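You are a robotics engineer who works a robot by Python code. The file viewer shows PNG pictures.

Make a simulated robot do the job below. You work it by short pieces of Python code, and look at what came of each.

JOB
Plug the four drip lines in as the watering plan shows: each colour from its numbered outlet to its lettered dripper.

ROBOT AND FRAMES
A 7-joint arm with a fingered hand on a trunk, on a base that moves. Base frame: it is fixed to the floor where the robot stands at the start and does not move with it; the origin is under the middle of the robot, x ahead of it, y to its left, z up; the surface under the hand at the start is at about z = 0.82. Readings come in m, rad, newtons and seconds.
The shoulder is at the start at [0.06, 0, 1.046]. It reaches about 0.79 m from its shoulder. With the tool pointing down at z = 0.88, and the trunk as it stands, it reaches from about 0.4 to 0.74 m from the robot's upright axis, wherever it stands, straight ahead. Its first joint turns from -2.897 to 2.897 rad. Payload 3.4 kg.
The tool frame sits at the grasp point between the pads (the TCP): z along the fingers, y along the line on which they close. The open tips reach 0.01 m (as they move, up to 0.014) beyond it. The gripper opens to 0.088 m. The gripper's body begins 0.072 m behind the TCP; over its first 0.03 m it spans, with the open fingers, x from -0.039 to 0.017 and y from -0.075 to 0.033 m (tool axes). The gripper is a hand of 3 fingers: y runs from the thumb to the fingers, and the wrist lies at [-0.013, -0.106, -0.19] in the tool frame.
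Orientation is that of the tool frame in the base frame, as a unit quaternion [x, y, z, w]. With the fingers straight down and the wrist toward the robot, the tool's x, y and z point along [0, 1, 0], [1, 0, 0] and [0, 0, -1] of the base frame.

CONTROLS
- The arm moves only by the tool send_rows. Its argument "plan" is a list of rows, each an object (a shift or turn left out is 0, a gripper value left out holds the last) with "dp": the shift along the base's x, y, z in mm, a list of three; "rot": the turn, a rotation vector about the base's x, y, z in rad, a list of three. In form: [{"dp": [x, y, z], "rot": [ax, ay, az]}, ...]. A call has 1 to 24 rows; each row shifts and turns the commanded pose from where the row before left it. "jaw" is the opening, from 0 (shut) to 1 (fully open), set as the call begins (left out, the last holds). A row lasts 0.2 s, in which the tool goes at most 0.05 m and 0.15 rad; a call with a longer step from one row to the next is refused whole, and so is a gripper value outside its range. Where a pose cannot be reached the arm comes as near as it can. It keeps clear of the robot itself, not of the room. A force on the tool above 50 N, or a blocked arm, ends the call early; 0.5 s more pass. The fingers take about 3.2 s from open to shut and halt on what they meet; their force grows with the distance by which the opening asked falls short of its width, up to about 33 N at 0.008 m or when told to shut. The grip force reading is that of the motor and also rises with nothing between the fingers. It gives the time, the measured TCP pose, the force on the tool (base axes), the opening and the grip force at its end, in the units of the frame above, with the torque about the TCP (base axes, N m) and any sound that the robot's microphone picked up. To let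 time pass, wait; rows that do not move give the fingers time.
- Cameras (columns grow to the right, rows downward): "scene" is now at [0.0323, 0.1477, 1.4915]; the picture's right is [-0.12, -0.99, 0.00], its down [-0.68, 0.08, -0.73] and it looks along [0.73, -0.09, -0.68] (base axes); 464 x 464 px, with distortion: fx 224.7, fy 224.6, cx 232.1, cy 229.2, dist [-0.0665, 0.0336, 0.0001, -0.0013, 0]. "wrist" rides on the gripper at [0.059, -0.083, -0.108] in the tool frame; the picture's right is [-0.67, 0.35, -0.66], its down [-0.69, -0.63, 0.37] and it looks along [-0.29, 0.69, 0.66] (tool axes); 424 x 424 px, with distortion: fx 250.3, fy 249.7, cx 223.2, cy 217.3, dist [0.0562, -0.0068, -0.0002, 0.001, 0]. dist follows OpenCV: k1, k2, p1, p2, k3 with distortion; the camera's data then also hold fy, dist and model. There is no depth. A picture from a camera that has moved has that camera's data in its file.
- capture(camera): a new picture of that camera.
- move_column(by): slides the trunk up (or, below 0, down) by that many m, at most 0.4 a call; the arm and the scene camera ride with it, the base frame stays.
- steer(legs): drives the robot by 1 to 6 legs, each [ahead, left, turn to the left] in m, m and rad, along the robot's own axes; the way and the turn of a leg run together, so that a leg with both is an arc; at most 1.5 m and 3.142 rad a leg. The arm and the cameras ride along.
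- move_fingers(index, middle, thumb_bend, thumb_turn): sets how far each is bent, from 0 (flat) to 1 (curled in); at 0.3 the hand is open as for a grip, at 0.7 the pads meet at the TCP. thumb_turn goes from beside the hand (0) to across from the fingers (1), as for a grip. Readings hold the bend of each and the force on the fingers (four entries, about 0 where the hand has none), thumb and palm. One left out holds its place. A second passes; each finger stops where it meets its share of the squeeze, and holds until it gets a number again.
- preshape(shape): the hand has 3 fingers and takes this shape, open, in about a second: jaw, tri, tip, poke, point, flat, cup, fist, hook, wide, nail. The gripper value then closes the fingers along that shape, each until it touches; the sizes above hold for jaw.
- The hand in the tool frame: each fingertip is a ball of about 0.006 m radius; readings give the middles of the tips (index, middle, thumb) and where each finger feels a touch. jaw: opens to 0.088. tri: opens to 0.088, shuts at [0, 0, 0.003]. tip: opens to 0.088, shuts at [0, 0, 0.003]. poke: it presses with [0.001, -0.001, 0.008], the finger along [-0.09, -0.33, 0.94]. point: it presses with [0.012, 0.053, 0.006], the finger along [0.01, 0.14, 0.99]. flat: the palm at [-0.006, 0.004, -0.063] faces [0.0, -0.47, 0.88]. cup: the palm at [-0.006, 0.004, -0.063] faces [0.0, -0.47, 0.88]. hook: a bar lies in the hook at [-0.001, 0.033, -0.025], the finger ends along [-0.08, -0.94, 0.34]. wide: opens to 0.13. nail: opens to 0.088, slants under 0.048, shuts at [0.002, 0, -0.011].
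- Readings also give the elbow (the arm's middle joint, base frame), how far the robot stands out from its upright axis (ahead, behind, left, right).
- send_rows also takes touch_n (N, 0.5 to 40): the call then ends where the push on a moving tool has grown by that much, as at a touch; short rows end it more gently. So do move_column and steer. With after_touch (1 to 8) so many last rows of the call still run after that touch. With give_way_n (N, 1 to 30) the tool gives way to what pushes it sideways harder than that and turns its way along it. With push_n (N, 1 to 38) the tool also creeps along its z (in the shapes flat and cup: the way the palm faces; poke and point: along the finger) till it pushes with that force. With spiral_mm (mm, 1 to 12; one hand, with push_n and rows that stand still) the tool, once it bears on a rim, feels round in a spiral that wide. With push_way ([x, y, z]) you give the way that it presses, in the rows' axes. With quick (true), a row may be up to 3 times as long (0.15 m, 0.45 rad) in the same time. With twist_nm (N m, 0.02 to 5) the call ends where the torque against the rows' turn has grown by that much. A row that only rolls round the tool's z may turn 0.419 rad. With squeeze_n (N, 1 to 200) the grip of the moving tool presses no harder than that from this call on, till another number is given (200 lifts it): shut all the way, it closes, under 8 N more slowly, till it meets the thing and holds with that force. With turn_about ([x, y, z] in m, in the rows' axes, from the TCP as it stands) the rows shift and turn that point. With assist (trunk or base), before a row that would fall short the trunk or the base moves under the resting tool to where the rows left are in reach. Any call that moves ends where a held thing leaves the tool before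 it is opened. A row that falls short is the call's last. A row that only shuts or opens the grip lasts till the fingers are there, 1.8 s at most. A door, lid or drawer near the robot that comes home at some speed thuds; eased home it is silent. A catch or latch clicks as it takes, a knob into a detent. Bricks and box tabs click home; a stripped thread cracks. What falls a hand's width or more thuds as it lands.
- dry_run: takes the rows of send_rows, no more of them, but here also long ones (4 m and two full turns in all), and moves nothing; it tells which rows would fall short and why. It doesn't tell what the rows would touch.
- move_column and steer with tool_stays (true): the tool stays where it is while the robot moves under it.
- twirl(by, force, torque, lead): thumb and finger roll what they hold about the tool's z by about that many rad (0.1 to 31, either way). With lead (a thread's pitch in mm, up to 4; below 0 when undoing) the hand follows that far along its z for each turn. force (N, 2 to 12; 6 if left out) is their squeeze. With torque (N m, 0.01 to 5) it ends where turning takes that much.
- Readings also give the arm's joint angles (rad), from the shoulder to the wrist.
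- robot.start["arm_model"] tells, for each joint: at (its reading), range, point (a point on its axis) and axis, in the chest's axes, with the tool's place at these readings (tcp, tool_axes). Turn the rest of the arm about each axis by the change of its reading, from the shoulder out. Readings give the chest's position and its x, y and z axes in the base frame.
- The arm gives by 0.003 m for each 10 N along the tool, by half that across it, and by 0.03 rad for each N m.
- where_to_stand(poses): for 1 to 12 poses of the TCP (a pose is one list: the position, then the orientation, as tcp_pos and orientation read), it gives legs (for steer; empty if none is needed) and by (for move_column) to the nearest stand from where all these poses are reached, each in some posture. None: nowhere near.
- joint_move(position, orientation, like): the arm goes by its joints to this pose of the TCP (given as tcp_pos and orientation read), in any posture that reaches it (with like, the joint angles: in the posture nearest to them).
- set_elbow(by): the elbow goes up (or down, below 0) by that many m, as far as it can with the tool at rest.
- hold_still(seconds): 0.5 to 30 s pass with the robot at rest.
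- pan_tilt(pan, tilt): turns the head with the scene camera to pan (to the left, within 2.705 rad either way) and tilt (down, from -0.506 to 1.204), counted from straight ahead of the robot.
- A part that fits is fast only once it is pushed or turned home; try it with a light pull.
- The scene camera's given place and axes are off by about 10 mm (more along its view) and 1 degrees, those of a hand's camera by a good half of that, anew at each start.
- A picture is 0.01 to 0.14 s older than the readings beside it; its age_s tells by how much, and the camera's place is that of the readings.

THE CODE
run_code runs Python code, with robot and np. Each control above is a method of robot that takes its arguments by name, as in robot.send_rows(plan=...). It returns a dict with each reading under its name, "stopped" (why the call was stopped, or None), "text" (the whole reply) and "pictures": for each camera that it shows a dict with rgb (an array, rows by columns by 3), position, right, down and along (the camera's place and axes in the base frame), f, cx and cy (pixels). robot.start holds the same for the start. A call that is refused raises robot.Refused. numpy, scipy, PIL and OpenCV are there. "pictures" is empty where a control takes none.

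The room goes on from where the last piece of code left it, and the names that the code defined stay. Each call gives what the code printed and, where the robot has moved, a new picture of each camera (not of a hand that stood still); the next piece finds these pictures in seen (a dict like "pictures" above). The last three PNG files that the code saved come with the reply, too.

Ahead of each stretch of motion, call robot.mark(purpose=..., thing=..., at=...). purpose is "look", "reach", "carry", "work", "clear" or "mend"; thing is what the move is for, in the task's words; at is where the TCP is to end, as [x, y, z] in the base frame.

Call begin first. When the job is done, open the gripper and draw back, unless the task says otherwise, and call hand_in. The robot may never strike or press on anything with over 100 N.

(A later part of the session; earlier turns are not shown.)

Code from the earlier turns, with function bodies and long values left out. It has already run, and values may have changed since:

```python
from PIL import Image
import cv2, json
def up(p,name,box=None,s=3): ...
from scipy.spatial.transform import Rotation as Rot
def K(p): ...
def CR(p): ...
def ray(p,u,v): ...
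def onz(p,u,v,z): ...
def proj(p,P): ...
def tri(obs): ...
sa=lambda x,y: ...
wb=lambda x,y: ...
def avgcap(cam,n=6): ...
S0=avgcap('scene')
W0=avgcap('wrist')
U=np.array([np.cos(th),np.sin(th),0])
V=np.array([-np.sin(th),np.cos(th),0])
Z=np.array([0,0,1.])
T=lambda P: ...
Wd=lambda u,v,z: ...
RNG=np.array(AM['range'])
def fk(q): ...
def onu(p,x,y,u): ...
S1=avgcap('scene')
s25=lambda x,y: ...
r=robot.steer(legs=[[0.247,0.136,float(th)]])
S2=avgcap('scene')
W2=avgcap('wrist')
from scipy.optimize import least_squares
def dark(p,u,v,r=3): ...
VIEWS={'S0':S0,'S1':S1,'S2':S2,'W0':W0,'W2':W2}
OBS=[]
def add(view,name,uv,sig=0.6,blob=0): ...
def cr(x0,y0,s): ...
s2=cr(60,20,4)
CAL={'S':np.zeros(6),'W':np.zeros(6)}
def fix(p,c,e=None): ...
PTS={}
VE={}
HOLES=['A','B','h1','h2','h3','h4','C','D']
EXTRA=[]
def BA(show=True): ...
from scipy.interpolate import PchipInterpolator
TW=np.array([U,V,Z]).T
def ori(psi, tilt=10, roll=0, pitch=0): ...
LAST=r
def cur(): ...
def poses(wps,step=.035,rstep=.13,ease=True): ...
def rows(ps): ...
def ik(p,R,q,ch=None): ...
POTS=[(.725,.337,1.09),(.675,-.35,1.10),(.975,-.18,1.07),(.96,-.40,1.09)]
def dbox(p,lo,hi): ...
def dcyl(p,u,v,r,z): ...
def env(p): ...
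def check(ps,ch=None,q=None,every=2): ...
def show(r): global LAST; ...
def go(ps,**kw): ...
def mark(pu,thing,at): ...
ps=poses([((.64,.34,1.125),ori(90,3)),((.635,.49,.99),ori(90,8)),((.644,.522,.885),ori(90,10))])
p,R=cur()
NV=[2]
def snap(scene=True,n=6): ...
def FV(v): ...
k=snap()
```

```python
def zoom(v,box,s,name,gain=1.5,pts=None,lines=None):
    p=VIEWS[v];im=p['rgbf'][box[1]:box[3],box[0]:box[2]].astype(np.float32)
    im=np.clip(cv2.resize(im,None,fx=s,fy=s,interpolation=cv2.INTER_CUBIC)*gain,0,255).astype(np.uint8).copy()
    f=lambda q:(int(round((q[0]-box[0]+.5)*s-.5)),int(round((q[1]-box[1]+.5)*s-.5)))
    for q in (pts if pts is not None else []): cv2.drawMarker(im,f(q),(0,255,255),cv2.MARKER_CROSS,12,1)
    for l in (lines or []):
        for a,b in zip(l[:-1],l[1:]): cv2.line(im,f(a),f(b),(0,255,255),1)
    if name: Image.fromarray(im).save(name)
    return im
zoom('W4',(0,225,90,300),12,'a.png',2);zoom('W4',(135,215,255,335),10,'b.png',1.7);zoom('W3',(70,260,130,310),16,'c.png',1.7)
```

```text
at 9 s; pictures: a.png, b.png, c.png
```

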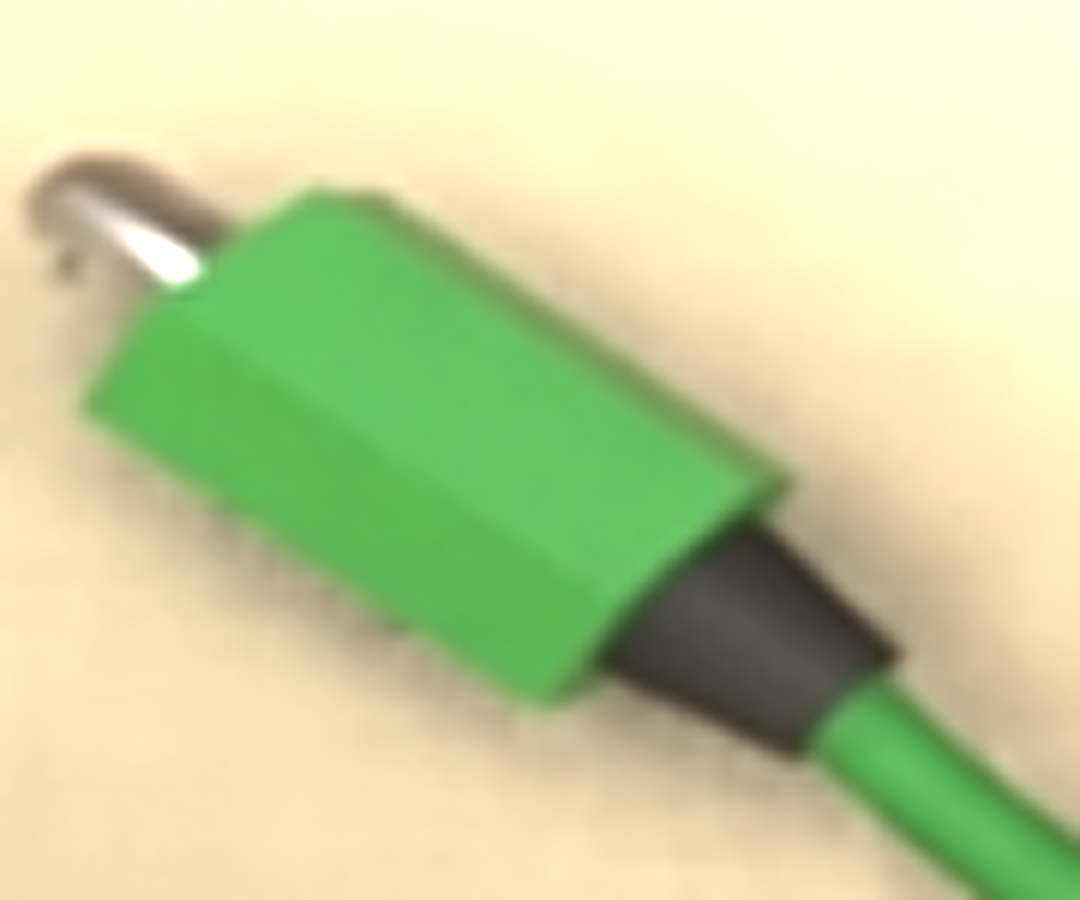

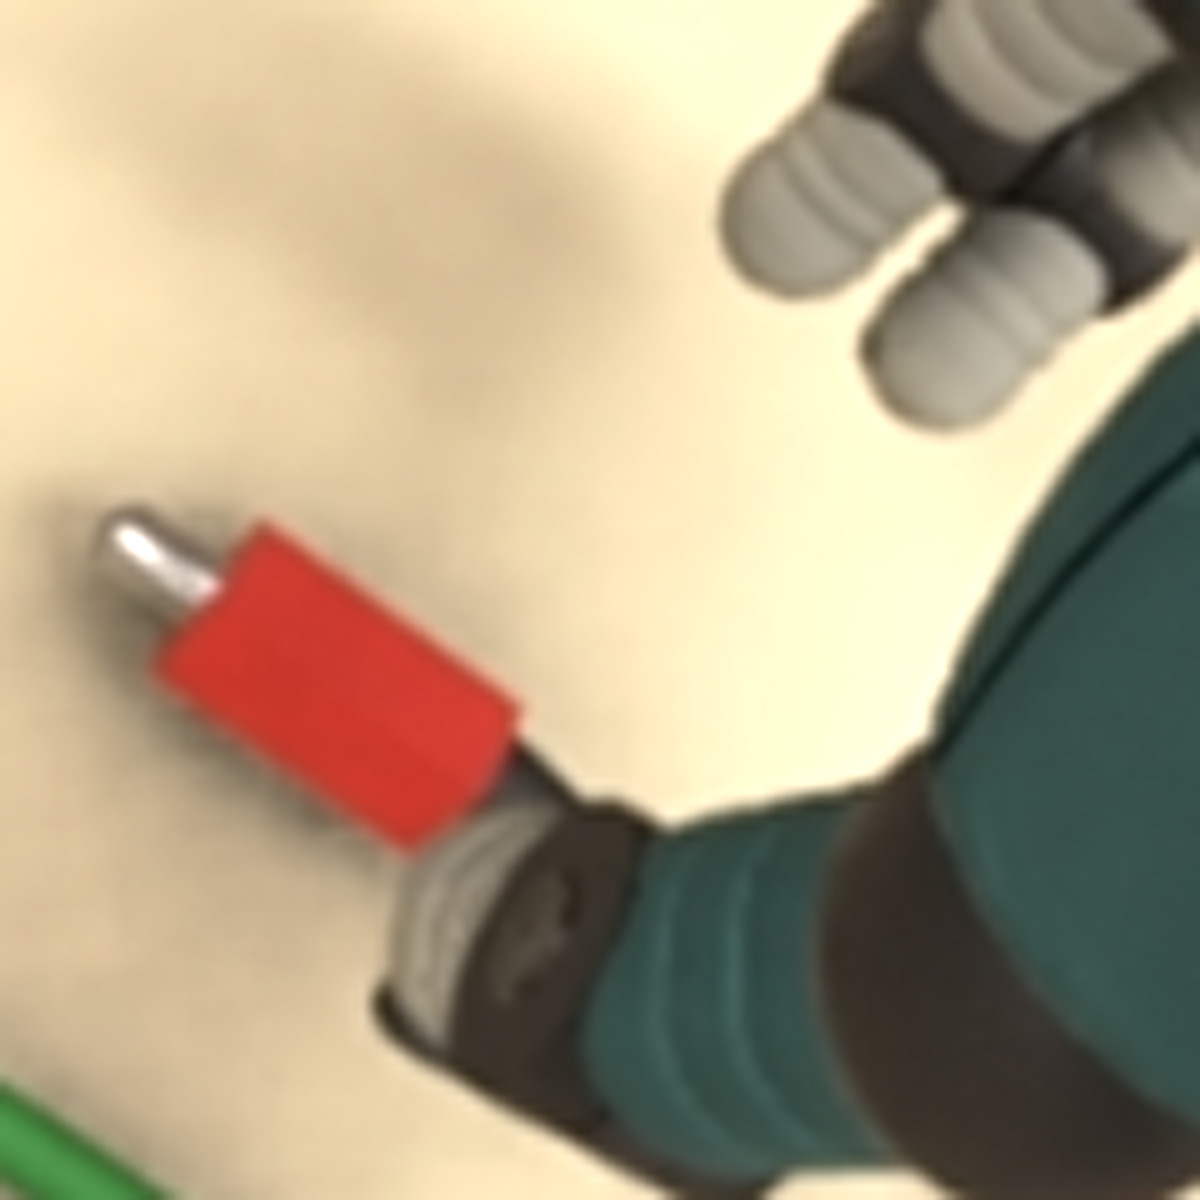

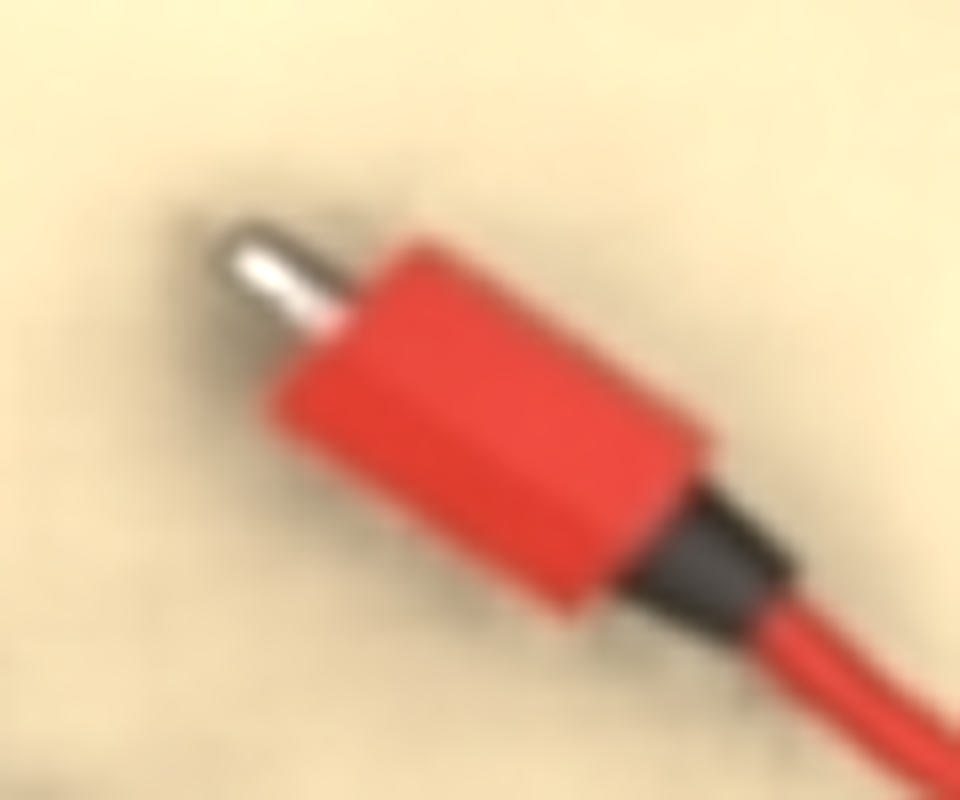

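```python
add('W3','A',wb(705,573),blob=4);add('W4','A',wb(925,487),blob=4);add('W3','BL',wb(564,288));add('W4','BL',wb(686,188))
zb=cr(135,215,10);zc=cr(70,260,16);za=cr(0,225,12)
add('W4','redL',zb(340,687),.4);add('W3','redL',zc(492,424),.4);add('W4','greenL',za(442,443),.7)
add('W4','redtip',zb(130,543),.4);add('W3','redtip',zc(257,264),.4)
s4=cr(100,40,3.5)
for n,a in dict(h4=(757,346),C=(901,348),D=(1043,350)).items(): add('S4',n,s4(*a),blob=2)
for n,a in dict(redR=(995,558),greenR=(936,608),blueR=(1067,672),FL=(46,750),greenL=(124,583),yelL=(415,638),blueL=(223,671)).items(): add('S4',n,s4(*a))
TIPOBS=[('W4',0,zb(798,222),.7),('W4',1,zb(945,350),.7),('W2',0,(226.3,215.5),1.),('W2',1,(239.5,228),1.),('W2',2,(162.5,355),2.)]
def tipres(c,e,P):
    out=[]
    for v,i,uv,s in TIPOBS:
        r=VIEWS[v]['r'];t=np.array(r['tcp_pos'])+Rot.from_quat(r['orientation']).apply(r['fingertips'][i])
        out+=list((proj(fix(VIEWS[v],c['W']),t)[0]-uv)/s)
    return out
BA(['A','h3','redL','manbl']);print(np.round(tipres(CAL,0,0),1))
EXTRA[:]=[tipres];BA();print(np.round(tipres(CAL,0,0),1))
for v in ['W2','W3','W4']:
    r=VIEWS[v]['r'];R=Rot.from_quat(r['orientation']).as_matrix();print(R.T@(VIEWS[v]['position']-r['tcp_pos']),(R.T@CR(VIEWS[v])).T.ravel())
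```

```text
cost 17.14870681997229 145
{'S': array([ 0.0038,  0.008 , -0.0061, -0.0069, -0.0113, -0.0031]), 'W': array([ 0.0028, -0.003 , -0.0055,  0.0035,  0.001 , -0.0036])} {'S': array([0.0044, 0.0034, 0.0035, 0.0041, 0.0031, 0.0026]), 'W': array([0.0038, 0.0037, 0.0043, 0.0035, 0.0036, 0.0026])}
A [0.8708 0.4658 0.8661] [0.0047 0.0046 0.0039]
h3 [0.871  0.0452 0.8661] [0.0052 0.0051 0.0039]
redL [0.6479 0.5299 0.8247] [0.0044 0.0044 0.004 ]
manbl [0.8749 0.2023 0.8179] [0.0054 0.0049 0.0037]
[10.  -1.1  6.9  1.7  4.6 -1.1  1.8 -1.4  1.9  0.2]
cost 27.109607259388767 155
{'S': array([ 0.0041,  0.0078, -0.0083, -0.005 , -0.0098, -0.0024]), 'W': array([ 0.006 , -0.0035, -0.0074,  0.0032,  0.0019, -0.0033])} {'S': array([0.0026, 0.0027, 0.0021, 0.0035, 0.0026, 0.0026]), 'W': array([0.0007, 0.0007, 0.0017, 0.0034, 0.0035, 0.0026])}
A [0.8709 0.4638 0.8695] [0.0019 0.001  0.0017]
B [0.8712 0.3138 0.8694] [0.002  0.0012 0.0018]
BL [1.0677 0.6464 0.8207] [0.0041 0.0021 0.0022]
C [ 0.8708 -0.1662  0.8696] [0.003  0.0019 0.0018]
D [ 0.8704 -0.3157  0.8695] [0.0035 0.0024 0.0018]
FL [0.4502 0.6436 0.8207] [0.0019 0.0021 0.0023]
blueL [0.5237 0.4952 0.8278] [0.0021 0.0019 0.0028]
blueR [ 0.5252 -0.2625  0.828 ] [0.0027 0.0027 0.0026]
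boardBL [0.9839 0.2415 0.9502] [0.0039 0.0016 0.003 ]
boardTL [0.9787 0.2421 1.2106] [0.0162 0.0021 0.0033]
cane [0.7318 0.3346 1.0734] [0.0024 0.0017 0.0026]
greenL [0.6134 0.6011 0.828 ] [0.0014 0.0012 0.0025]
greenR [ 0.5898 -0.1571  0.8277] [0.0028 0.0022 0.0027]
h1 [0.8712 0.1634 0.8695] [0.0022 0.0012 0.0018]
h2 [0.871  0.1035 0.8695] [0.0023 0.0012 0.0018]
h3 [0.8712 0.0433 0.8696] [0.0024 0.0013 0.0018]
h4 [ 0.8712 -0.0167  0.8695] [0.0027 0.0014 0.0018]
leaf [0.7559 0.3664 1.094 ] [0.0109 0.0044 0.0077]
manbl [0.8755 0.2005 0.8209] [0.0026 0.0014 0.002 ]
manbr [ 0.8759 -0.0555  0.821 ] [0.0038 0.002  0.0023]
mantl [0.8746 0.2015 0.9216] [0.0029 0.0013 0.0028]
mantlb [0.9278 0.2008 0.9245] [0.0035 0.0015 0.0031]
redL [0.6483 0.528  0.8278] [0.0015 0.0008 0.0022]
redR [ 0.6446 -0.2288  0.8279] [0.0037 0.0027 0.0028]
redtip [0.6494 0.5464 0.8249] [0.002  0.0008 0.0038]
yelL [0.5567 0.3262 0.8277] [0.0022 0.0016 0.0027]
[ 3.1 -0.4 -0.1  2.1  0.1 -0.5 -2.8 -1.  -1.2 -0.3]
[ 0.057  -0.0819 -0.1084] [-0.6703  0.3485 -0.6551 -0.6852 -0.6297  0.3662 -0.2849  0.6944  0.6609]
[ 0.0584 -0.0819 -0.1076] [-0.6673  0.349  -0.658  -0.6879 -0.6274  0.3649 -0.2853  0.6961  0.6588]
[ 0.058  -0.0815 -0.1078] [-0.6689  0.3514 -0.655  -0.687  -0.6287  0.3643 -0.2837  0.6937  0.662 ]
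at 9 s; pictures: none, as the robot has not moved
```

```python
for r in [robot.start,VIEWS['W3']['r'],VIEWS['W4']['r']]:
    if 'wrist' in r['pictures']:
        w=r['pictures']['wrist'];R=Rot.from_quat(r['orientation']).as_matrix();print(R.T@(w['position']-r['tcp_pos']),(R.T@CR(w)).T.ravel(),w['position'])
    print(r['tcp_pos'],r['orientation'])
for i in range(3):
    w=robot.capture(camera='wrist')['pictures']['wrist'];print(w['position'],w['along'],w['age_s'])
print(VIEWS['W4']['position'],VIEWS['W4']['along'],seen['wrist']['position'])
w=avgcap('wrist');print(dark(w,308,162,4),dark(VIEWS['W4'],308,162,4))
print(robot.dry_run(plan=[{'dp':[0,0,0]}]))
```

```text
[ 0.0581 -0.0814 -0.1075] [-0.6687  0.3467 -0.6578 -0.6856 -0.6298  0.365  -0.2878  0.6951  0.6588] [0.3769 0.1334 1.2601]
[0.4584, 0.0754, 1.1526] [0.707, 0.708, 0.0, 0.0]
[0.5678, 0.5629, 0.9976] [0.66, 0.748, 0.042, -0.051]
[0.5751, 0.5971, 0.8765] [0.66, 0.746, 0.06, -0.064]
[0.489  0.6251 0.9924] [ 0.7119 -0.0778 -0.6979] 0.023
[0.489  0.6251 0.9924] [ 0.7119 -0.0778 -0.6979] 0.023
[0.489  0.6251 0.9924] [ 0.7119 -0.0778 -0.6979] 0.023
[0.489  0.6251 0.9924] [ 0.7119 -0.0778 -0.6979] [0.489  0.6251 0.9924]
(np.float64(307.8267386966467), np.float64(161.8776463717331)) (np.float64(307.8241813349381), np.float64(161.886063888471))
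{'stopped': None, 'text': 'every row is in reach\nfingertips at the last pose, as now bent (base frame): [[0.601, 0.605, 0.875], [0.603, 0.592, 0.872], [0.55, 0.594, 0.874]]', 'every row is in reach': '', 'fingertips at the last pose, as now bent (base frame)': [[0.601, 0.605, 0.875], [0.603, 0.592, 0.872], [0.55, 0.594, 0.874]], 'pictures': {}}
at 9 s; pictures: scene, wrist
```

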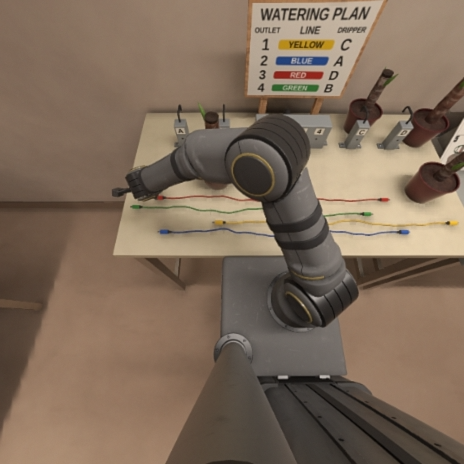

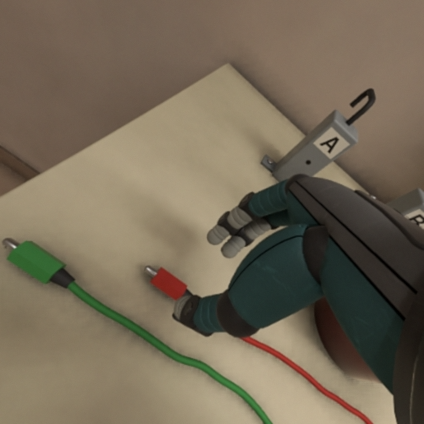

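```python
W0['r']=robot.start
MP=np.array([.059,-.083,-.108])
def mount():
    global MR
    MR=Rot.from_matrix([Rot.from_quat(VIEWS[v]['r']['orientation']).as_matrix().T@CR(VIEWS[v]) for v in VIEWS if v[0]=='W']).mean().as_matrix()
mount()
def toolof(w):
    R=Rot.from_matrix(CR(w)).as_matrix()@MR.T;return w['position']-R@MP,R
def cur(): return toolof(robot.capture(camera='wrist')['pictures']['wrist'])
for v in ['W0','W2','W3','W4']: print(v,T(toolof(VIEWS[v])[0]),T(np.array(VIEWS[v]['r']['tcp_pos'])-toolof(VIEWS[v])[0]))
print('cmd',T(ps[10][0]-W2['r']['tcp_pos']),T(toolof(VIEWS['W3'])[0]-toolof(W2)[0]))
print('cmd',np.array([.644,.522,.875])-T(np.array(VIEWS['W3']['r']['tcp_pos'])),T(toolof(VIEWS['W4'])[0]-toolof(VIEWS['W3'])[0]))
def tipres(c,e,P):
    out=[]
    for v,i,uv,s in TIPOBS:
        p,R=toolof(VIEWS[v]);t=p+R@VIEWS[v]['r']['fingertips'][i]
        out+=list((proj(fix(VIEWS[v],c['W']),t)[0]-uv)/s)
    return out
EXTRA[:]=[tipres];BA(['A','h3','redL','redtip','manbl','greenL']);print(np.round(tipres(CAL,0,0),1))
w=FV('W4');zt=PTS['manbl'][2]
for n,a,h in [('g',(80,403),.0065),('g',(535,712),.0065),('g',(168,292),.013),('g',(615,612),.013),('g',(318,185),.013),('g',(765,482),.013),('g',(382,190),.0065),('g',(797,482),.0065),('pin',(35,180),.0065),('rel',(850,710),.0065)]: print(n,T(onz(w,*za(*a),zt+h)))
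for a in [(153,665),(407,857),(265,518),(523,708),(103,520)]: print(T(onz(w,*zb(*a),zt+.0065)))
p,R=toolof(W2);s=FV('S2')
zoom('S2',(250,50,300,115),16,'a.png',1.6,pts=proj(s,[p+R@np.array(t) for t in W2['r']['fingertips']]),lines=[proj(s,[p+R@np.array([x,y,z]) for y,z in [(.05,.002),(.047,-.02),(.04,-.04),(.02,-.07)]]) for x in (.01,.02)])
```

```text
W0 [0.4657 0.016  1.1523] [-0.0014  0.0014  0.0003]
W2 [0.7156 0.1949 1.1515] [-0.001   0.0019 -0.0003]
W3 [0.6352 0.4867 0.9973] [-0.0013  0.0006  0.0003]
W4 [0.6468 0.5196 0.876 ] [-0.0014  0.0007  0.0005]
cmd [-0.0796  0.2885 -0.1524] [-0.0804  0.2918 -0.1542]
cmd [ 0.0101  0.0347 -0.1226] [ 0.0116  0.0329 -0.1213]
cost 23.904894472098842 155
{'S': array([ 0.0049,  0.0073, -0.0078, -0.0046, -0.0094, -0.0023]), 'W': array([ 0.0071, -0.0034, -0.0062,  0.0031,  0.0019, -0.0033])} {'S': array([0.0025, 0.0027, 0.0021, 0.0035, 0.0026, 0.0026]), 'W': array([0.0007, 0.0007, 0.0016, 0.0034, 0.0035, 0.0026])}
A [0.8721 0.4626 0.8692] [0.0019 0.001  0.0017]
h3 [0.8725 0.042  0.8692] [0.0024 0.0013 0.0018]
redL [0.6494 0.5268 0.8274] [0.0015 0.0008 0.0022]
redtip [0.6506 0.5453 0.8245] [0.002  0.0008 0.0037]
manbl [0.8768 0.1992 0.8205] [0.0026 0.0014 0.002 ]
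greenL [0.6146 0.6    0.8276] [0.0014 0.0012 0.0025]
[ 2.2 -1.1 -1.   1.3  1.   0.1 -1.8 -0.4 -0.5  0.1]
g [0.6083 0.6118 0.827 ]
g [0.6071 0.5878 0.827 ]
g [0.6123 0.6113 0.8335]
g [0.6107 0.5875 0.8335]
g [0.6195 0.6112 0.8335]
g [0.6189 0.5872 0.8335]
g [0.623  0.6113 0.827 ]
g [0.6219 0.5873 0.827 ]
pin [0.6152 0.6212 0.827 ]
rel [0.6143 0.5775 0.827 ]
[0.6429 0.5391 0.827 ]
[0.642  0.5159 0.827 ]
[0.6571 0.5384 0.827 ]
[0.6567 0.5137 0.827 ]
[0.6497 0.5481 0.827 ]
at 9 s; pictures: a.png
```

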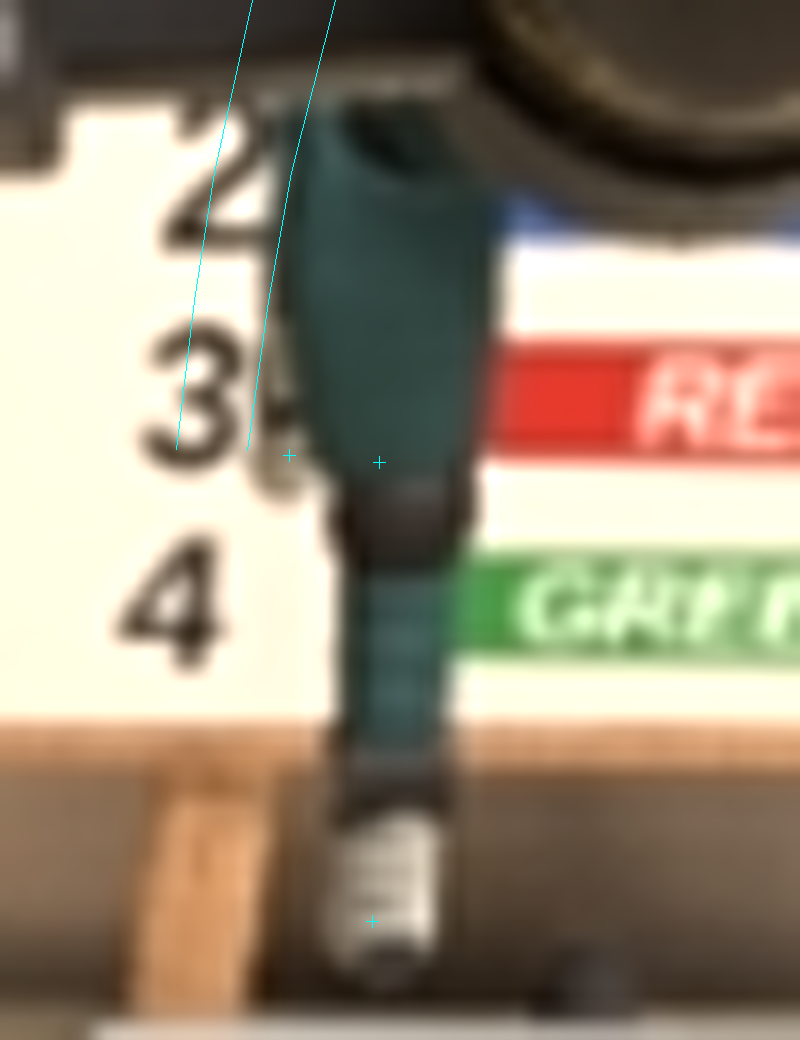

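```python
mark('reach','red drip line, left plug',(.6497,.5265,.831))
go(poses([((.6497,.5265,.841),ori(88.5,5))],step=.02),jaw=0.33);k=snap(False);print(T(cur()[0]),TW.T@cur()[1])
zoom('W%d'%k,(150,205,270,325),10,'a.png',1.7)
```

```text
t 9.8 stop None | T [0.6486 0.5254 0.8431] x [0.0277 0.9959 0.0862] z [ 0.0052  0.0861 -0.9963] F [ 0.  -0.4 -0.6] w 0.0282 g 0.0 [0.1, 0.0, 0.1, 0.0, 0.1, 0.0]
  q [-0.691, 0.752, 0.438, 1.642, -1.306, 0.808, 1.991] chest [0.2562 0.1211 1.0459] elbow [0.4613 0.2592 1.2131] tips [[0.0052, 0.0201, 0.0028], [-0.0087, 0.0207, 0.0033], [0.0003, -0.0202, 0.0026]]
  > joints allow a turn about the tool's z of: [1.222, -2.793]
view 5
[0.6508 0.525  0.8413] [[ 0.0282  0.9996  0.0056]
 [ 0.9957 -0.0286  0.0879]
 [ 0.088   0.0031 -0.9961]]
at 10 s; pictures: scene, wrist, a.png
```

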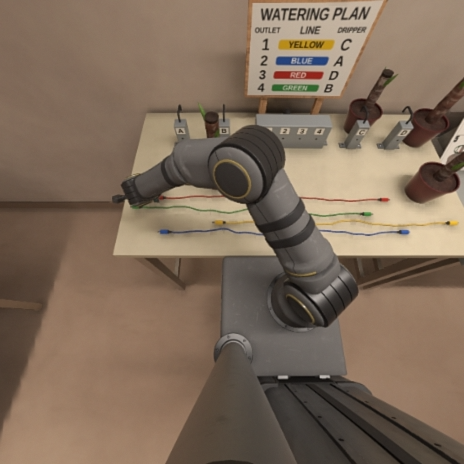

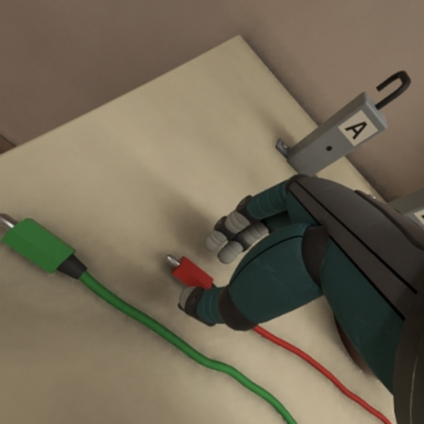

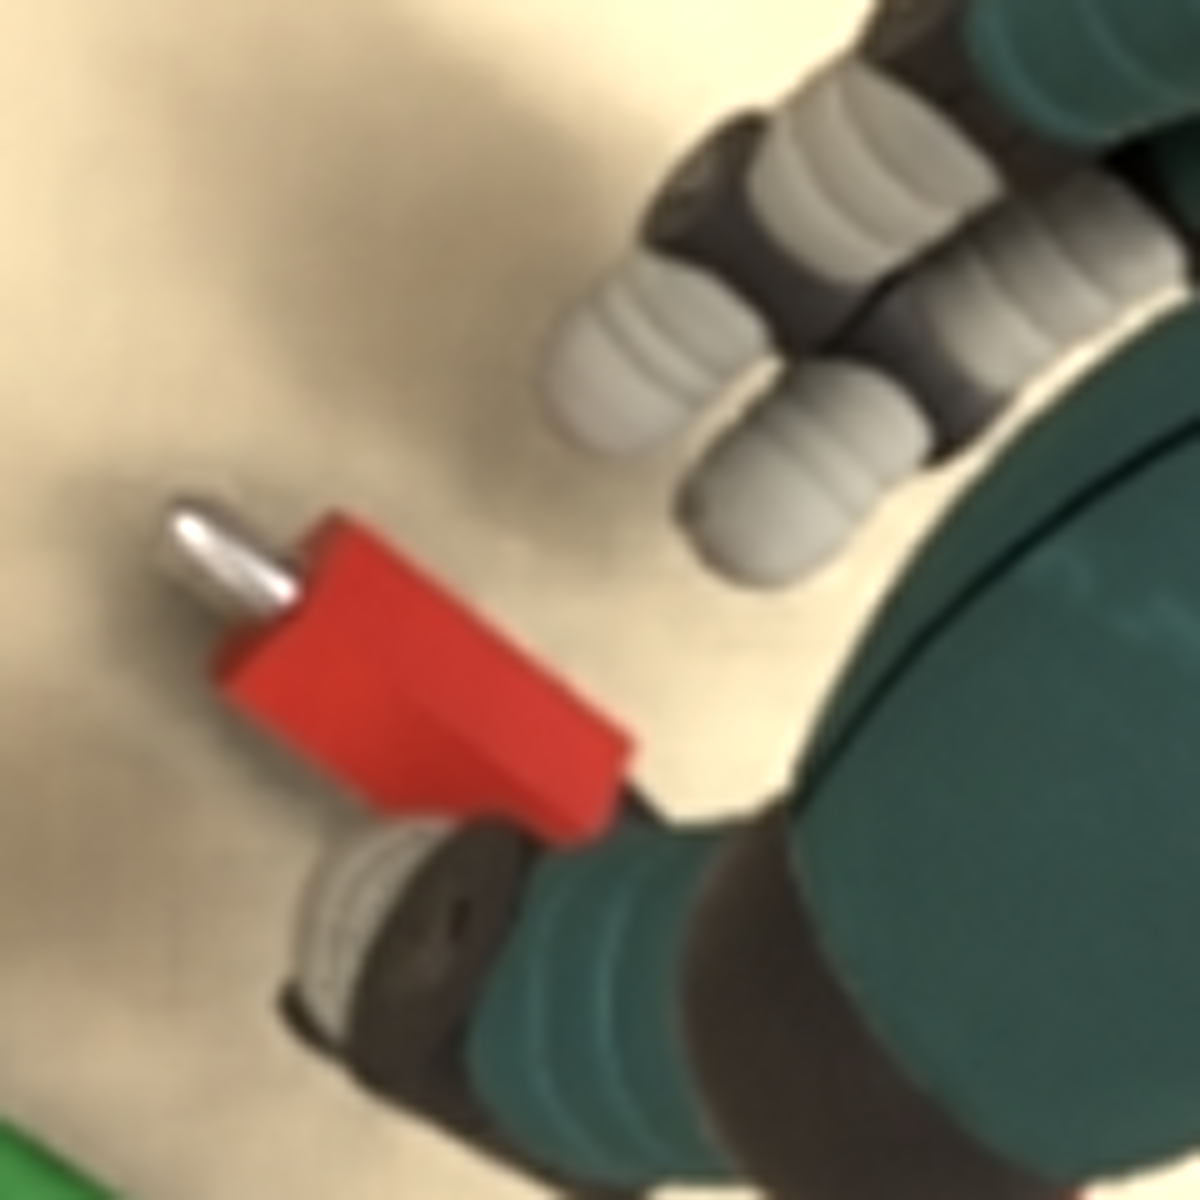

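```python
from scipy.spatial import ConvexHull
z5=cr(150,205,10)
add('W5','A',(328.5,148),blob=5);add('W5','BL',(240.5,35.3),1)
TIPOBS+= [('W5',0,z5(622,378),.7),('W5',1,z5(768,503),.7)]
BA(['A','h3','redL','manbl']);print(np.round(tipres(CAL,0,0),1))
RC=.0075;BL_=.024;PL=.0095
def pframe(psi,pitch,roll): return TW@Rot.from_euler('ZYX',[psi,-pitch,roll],degrees=True).as_matrix()
HEX=np.array([[x,RC*np.cos(a),RC*np.sin(a)] for x in (BL_/2,-BL_/2) for a in np.arange(6)*np.pi/3])
def colscore(im,col):
    im=im+4.;r,g,b=np.moveaxis(im/im.sum(2,keepdims=True),2,0);R,G,B=np.moveaxis(im,2,0)
    return {'red':R-1.12*G,'green':G-.92*R,'blue':B-.72*R,'yellow':.72*R-B}[col]
def contour(v,col,c0,rad):
    p=VIEWS[v];sc=colscore(p['rgbf'],col).astype(np.float32);s=4
    yy,xx=np.mgrid[:sc.shape[0],:sc.shape[1]];m=np.hypot(xx-c0[0],yy-c0[1])<rad
    hi=np.median(sc[m&(sc>.5*sc[m].max())]);big=cv2.resize(sc,None,fx=s,fy=s,interpolation=cv2.INTER_CUBIC)
    mm=((big>.5*hi)&(cv2.resize(m.astype(np.uint8),None,fx=s,fy=s)>0)).astype(np.uint8)
    cs=cv2.findContours(mm,cv2.RETR_EXTERNAL,cv2.CHAIN_APPROX_NONE)[0];c=max(cs,key=cv2.contourArea)[:,0][::2]
    return (c+.5)/s-.5
def sdist(poly,q):
    e=ConvexHull(poly).equations;return (q@e[:,:2].T+e[:,2]).max(1)+.12
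def plines(w,c,R):
    h=proj(w,c+HEX@R.T);L=[np.r_[h[:6],h[:1]],np.r_[h[6:],h[6:7]]]+[h[[i,i+6]] for i in range(6)]
    L.append(proj(w,[c-R[:,0]*.022,c+R[:,0]*(BL_/2+PL)]))
    for x,r in((BL_/2,.0023),(BL_/2+PL,.0015)): L.append(proj(w,[c+R@[x,r*np.cos(a),r*np.sin(a)] for a in np.linspace(0,6.284,13)]))
    return L
def fitlying(vs,col,u,v_,psi,name='a.png',freez=False):
    zt=PTS['manbl'][2]+.0065;ws=[FV(v) for v in vs];cs=[]
    for v,w in zip(vs,ws):
        c=Wd(u,v_,zt);pp=proj(w,c+HEX@pframe(psi,0,0).T);cs.append(contour(v,col,pp.mean(0),np.linalg.norm(pp-pp.mean(0),axis=1).max()*1.5+4))
    def res(x): return np.concatenate([sdist(proj(w,Wd(*x[:3])+HEX@pframe(x[3],0,0).T),c) for w,c in zip(ws,cs)]+[np.ones(100)*(x[2]-zt)/(.1 if freez else .0003)])
    x=[u,v_,zt,psi]
    for fs in(3,1,.4): x=least_squares(res,x,x_scale=[.001,.001,.001,2],loss='cauchy',f_scale=fs).x
    c=Wd(*x[:3]);R=pframe(x[3],0,0);q=np.clip(proj(ws[-1],c)[0].astype(int),45,424-45)
    zoom(vs[-1],(q[0]-45,q[1]-45,q[0]+45,q[1]+45),10,name,1.6,lines=plines(ws[-1],c,R));print(vs,x,'inl',np.mean(abs(res(x)[:-100])<.6).round(2));return x
for vs in(['W3'],['W4'],['W5']): x=fitlying(vs,'red',.65,.527,88)
fitlying(['W3','W4','W5'],'red',.65,.527,88,None,True)
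for vs in(['W4'],['W5']): x=fitlying(vs,'green',.615,.6,88,'b.png')
fitlying(['W4','W5'],'green',.615,.6,88,None,True)
```

```text
cost 27.119874382977834 163
{'S': array([ 0.0044,  0.0072, -0.0076, -0.0048, -0.0092, -0.0023]), 'W': array([ 0.0066, -0.0034, -0.0062,  0.0034,  0.0023, -0.0034])} {'S': array([0.0025, 0.0027, 0.0021, 0.0035, 0.0025, 0.0025]), 'W': array([0.0006, 0.0007, 0.0016, 0.0033, 0.0034, 0.0025])}
A [0.872  0.4628 0.8691] [0.0018 0.0009 0.0015]
h3 [0.8724 0.0423 0.8691] [0.0023 0.0013 0.0016]
redL [0.6493 0.527  0.8274] [0.0014 0.0007 0.0021]
manbl [0.8766 0.1995 0.8205] [0.0025 0.0014 0.0019]
[ 3.2 -1.1 -0.   1.4  1.6  0.1 -1.3 -0.4  0.   0.1 -0.4 -0.5 -1.7  0.3]
['W3'] [ 0.6495  0.5268  0.827  89.8653] inl 0.83
['W4'] [ 0.6493  0.5266  0.827  89.1629] inl 0.8
['W5'] [ 0.6495  0.5261  0.827  89.3428] inl 0.6
['W3', 'W4', 'W5'] [ 0.6499  0.5267  0.8261 89.1324] inl 0.68
['W4'] [ 0.615   0.5996  0.827  88.1257] inl 0.5
['W5'] [ 0.6152  0.5998  0.827  88.2513] inl 0.52
['W4', 'W5'] [ 0.6166  0.6013  0.8214 87.937 ] inl 0.69
at 10 s; pictures: a.png, b.png
```

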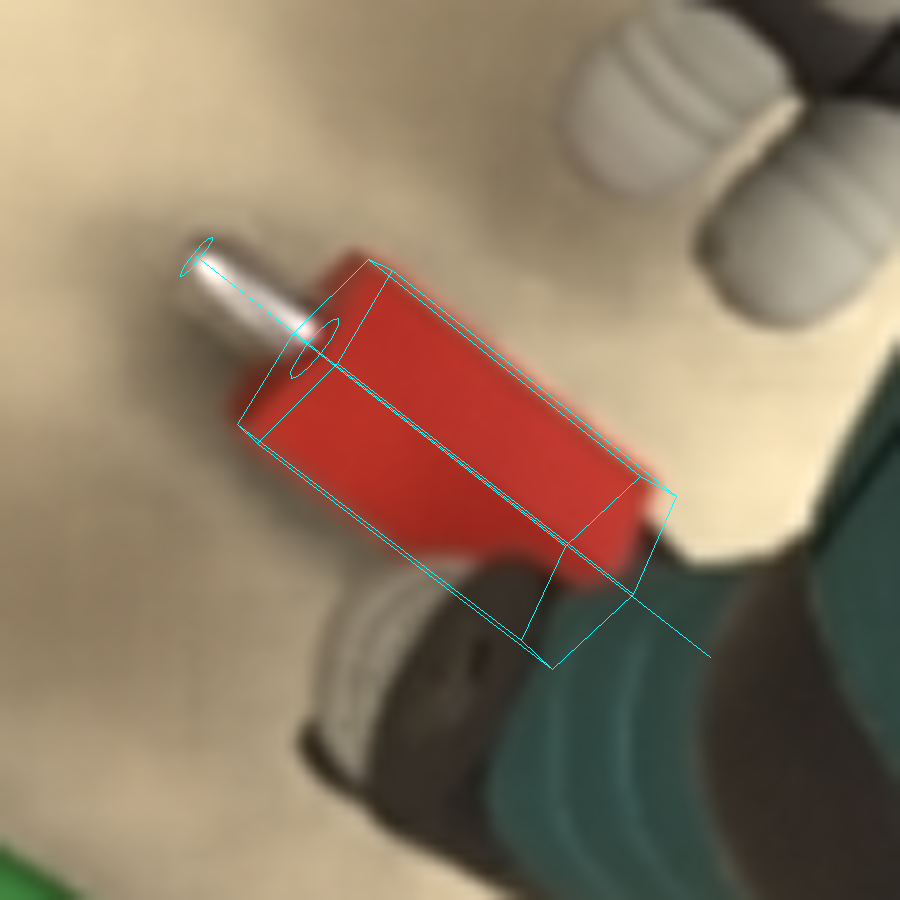

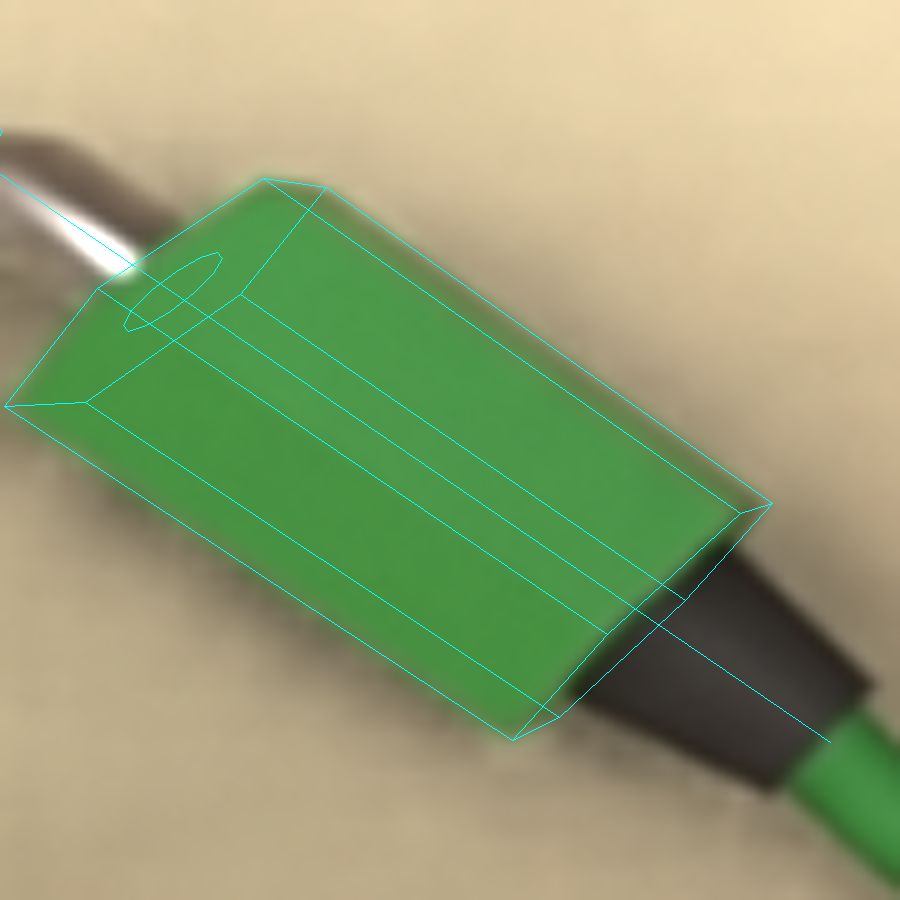

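```python
R=ori(89,5)
ps=[(Wd(.6497,.527,z),R) for z in (.838,.835,.8335,.8325,.8317,.831,.8303,.8296,.829,.8283,.8276,.827,.8263)]
go(ps,touch_n=2.0);k=snap(False);print(T(cur()[0]),TW.T@cur()[1])
x=fitlying(['W%d'%k],'red',.65,.527,88)
```

```text
t 12.6 stop stopped in row 12: the force on the tool changed by as much as was asked; the commanded pose now lies on the row's line, as far along as the tool got | T [0.6487 0.5293 0.8303] x [0.011  0.9966 0.0821] z [-0.      0.0821 -0.9966] F [-0.2  0.1  1.1] w 0.0279 g 0.1 [0.0, 1.6, 0.0, 0.1, 0.1, 0.0]
  q [-0.702, 0.78, 0.426, 1.632, -1.325, 0.792, 2.002] chest [0.2561 0.1212 1.0459] elbow [0.4643 0.2669 1.2096] tips [[0.0052, 0.0201, 0.0028], [-0.0091, 0.0211, 0.0036], [0.0003, -0.0202, 0.0026]]
  > touch: [-, [-0.0129, 0.0192, 0.01], -]
  > joints allow a turn about the tool's z of: [1.222, -2.793]
  > stopped in row 12: the force on the tool changed by as much as was asked; the commanded pose now lies on the row's line, as far along as the tool got
view 6
[0.649  0.527  0.8305] [[ 0.0124  0.9999  0.0004]
 [ 0.9963 -0.0124  0.0846]
 [ 0.0846 -0.0006 -0.9964]]
['W6'] [ 0.6491  0.5251  0.827  89.9337] inl 0.64
at 13 s; pictures: scene, wrist, a.png
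```

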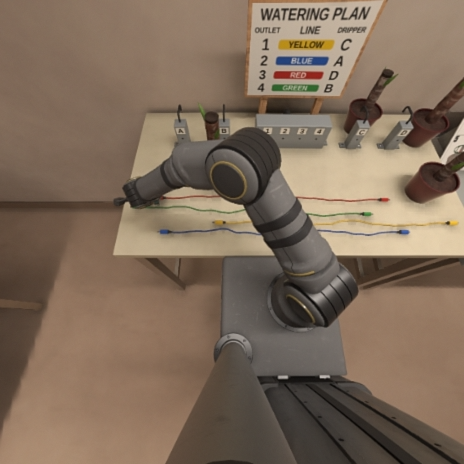

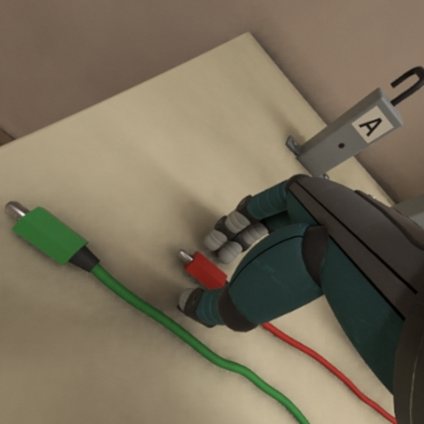

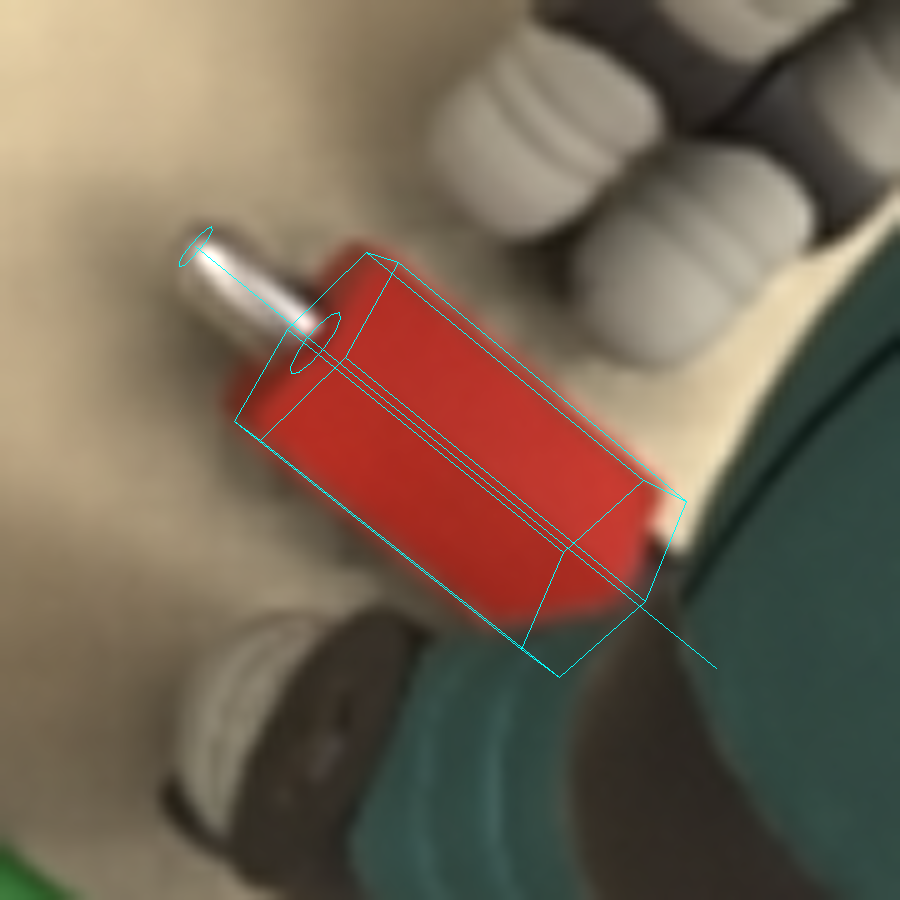

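```python
show(robot.send_rows(plan=[{'dp':[0,0,0.4]},{'dp':[0,0,0]},{'dp':[0,0,0]},{'dp':[0,0,0]}],jaw=0,squeeze_n=20));k=snap(False);print(T(cur()[0]),TW.T@cur()[1])
zoom('W%d'%k,(160,215,260,315),10,'a.png',1.7)
```

```text
t 15.0 stop None | T [0.6482 0.5273 0.8321] x [0.0111 0.9965 0.0823] z [-0.0029  0.0823 -0.9966] F [ 0.9 -0.5  3.4] w 0.0081 g 6.6 [3.7, 3.2, 0.0, 0.0, 6.8, 0.0]
  q [-0.702, 0.78, 0.426, 1.63, -1.323, 0.792, 2.0] chest [0.2561 0.121  1.0459] elbow [0.4643 0.2669 1.2096] tips [[0.0046, 0.01, 0.0034], [-0.0099, 0.0099, 0.0041], [0.0001, -0.0119, 0.0035]]
  > mean force: [0.42, -0.39, 2.4]
  > touch: [[0.006, 0.0066, 0.0054], [-0.0096, 0.0058, 0.0054], [0.0013, -0.0075, 0.0051]]
  > joints allow a turn about the tool's z of: [1.222, -2.793]
view 7
[0.6498 0.5275 0.8312] [[ 0.0139  0.9999 -0.0013]
 [ 0.9963 -0.0137  0.0848]
 [ 0.0848 -0.0025 -0.9964]]
at 15 s; pictures: scene, wrist, a.png
```

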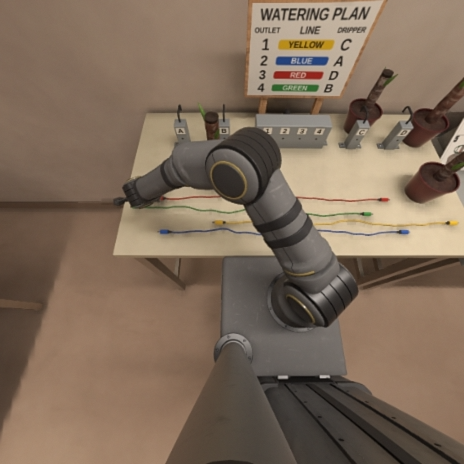

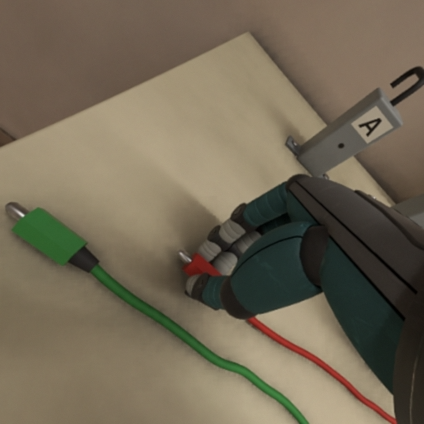

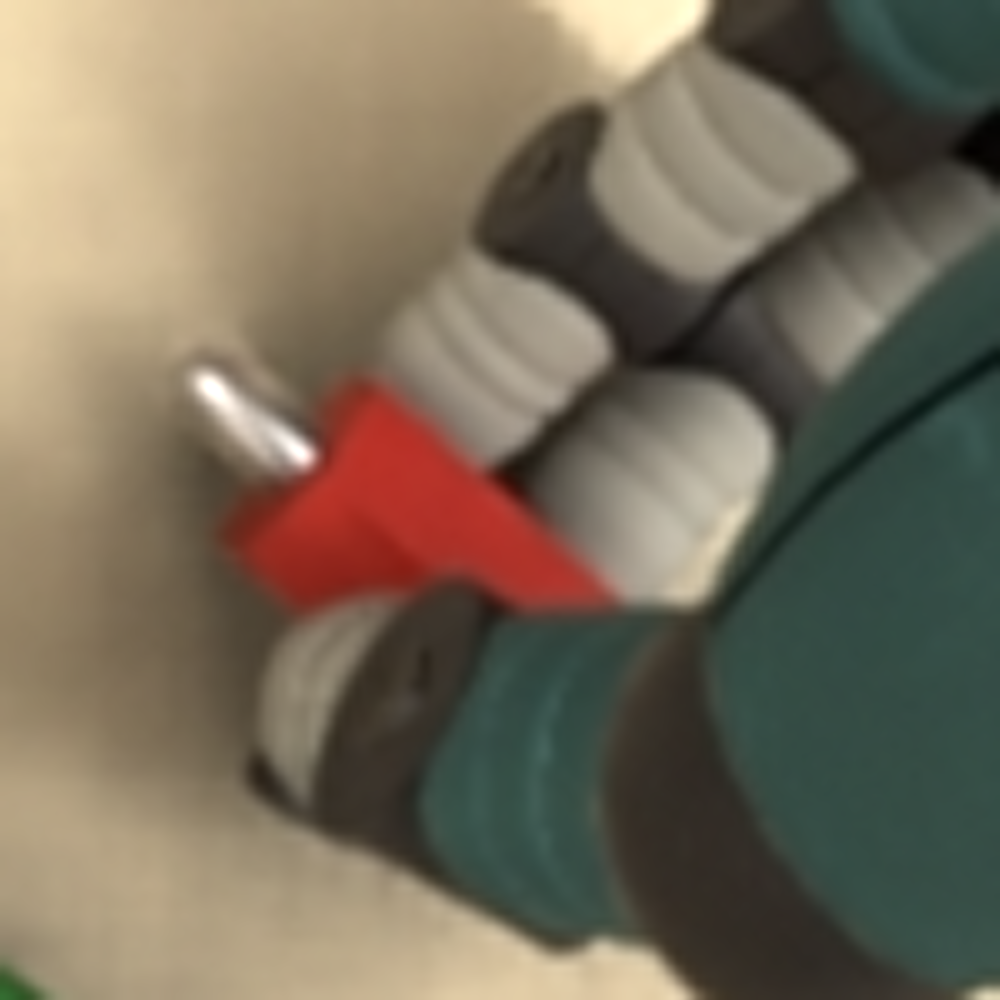

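```python
mark('carry','red drip line, plug to outlet 3',(.775,.0423,.874))
wp=[((.648,.524,.86),ori(89,5)),((.64,.49,.91),ori(82,5)),((.625,.40,.945),ori(66,5)),((.635,.27,.945),ori(45,5)),((.71,.10,.91),ori(12,5)),((.775,.0423,.874),ori(0,5))]
ps=poses(wp);check(ps)
go(poses(wp[:2],step=.02));k=snap(False)
zoom('W%d'%k,(160,215,260,315),10,'a.png',1.7)
```

```text
0 [0.649 0.526 0.848] [-0.69  0.74  0.44  1.64 -1.29  0.81  1.97] err 0.000 clr 0.108 ('palm', 'pot0')
2 [0.641 0.495 0.906] [-0.62  0.55  0.5   1.74 -1.15  0.9   1.93] err 0.000 clr 0.091 ('fing', 'pot0')
4 [0.629 0.438 0.938] [-0.55  0.34  0.52  1.91 -1.01  0.97  1.99] err 0.000 clr 0.066 ('fing', 'pot0')
6 [0.626 0.371 0.945] [-0.48  0.19  0.49  2.07 -0.92  0.97  2.05] err 0.000 clr 0.046 ('fing', 'cane0')
8 [0.631 0.304 0.945] [-0.4   0.07  0.43  2.19 -0.86  0.96  2.08] err 0.000 clr 0.054 ('fing', 'cane0')
10 [0.642 0.238 0.943] [-0.31  0.01  0.35  2.26 -0.83  0.95  2.1 ] err 0.000 clr 0.056 ('cam', 'cane0')
12 [0.665 0.175 0.933] [-0.21  0.07  0.25  2.24 -0.86  0.94  2.14] err 0.000 clr 0.037 ('cam', 'cane0')
14 [0.697 0.119 0.916] [-0.13  0.21  0.16  2.13 -0.89  0.94  2.19] err 0.000 clr 0.073 ('cam', 'cane0')
16 [0.738 0.07  0.895] [-0.06  0.41  0.09  1.92 -0.87  0.96  2.2 ] err 0.000 clr 0.095 ('wr', 'cane0')
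18 [0.775 0.042 0.874] [-0.02  0.6   0.06  1.7  -0.84  1.    2.19] err 0.000 clr 0.062 ('cam', 'man')
t 16.6 stop stopped in row 6: the held thing left the tool; the commanded pose is now the measured one | T [0.6401 0.4959 0.9049] x [0.1206 0.9886 0.0904] z [ 0.0111  0.0897 -0.9959] F [-0.2 -0.5  0.5] w 0.0002 g 16.3 [0.0, 0.0, 0.0, 0.1, 0.0, 0.0]
  q [-0.628, 0.538, 0.487, 1.754, -1.141, 0.883, 1.932] chest [0.2562 0.1211 1.0459] elbow [0.4353 0.2253 1.2519] tips [[0.0056, 0.0035, 0.0046], [-0.0091, 0.0036, 0.0029], [0.0004, -0.004, 0.0035]]
  > joints allow a turn about the tool's z of: [1.571, -3.316]
  > stopped in row 6: the held thing left the tool; the commanded pose is now the measured one
view 8
at 17 s; pictures: scene, wrist, a.png
```

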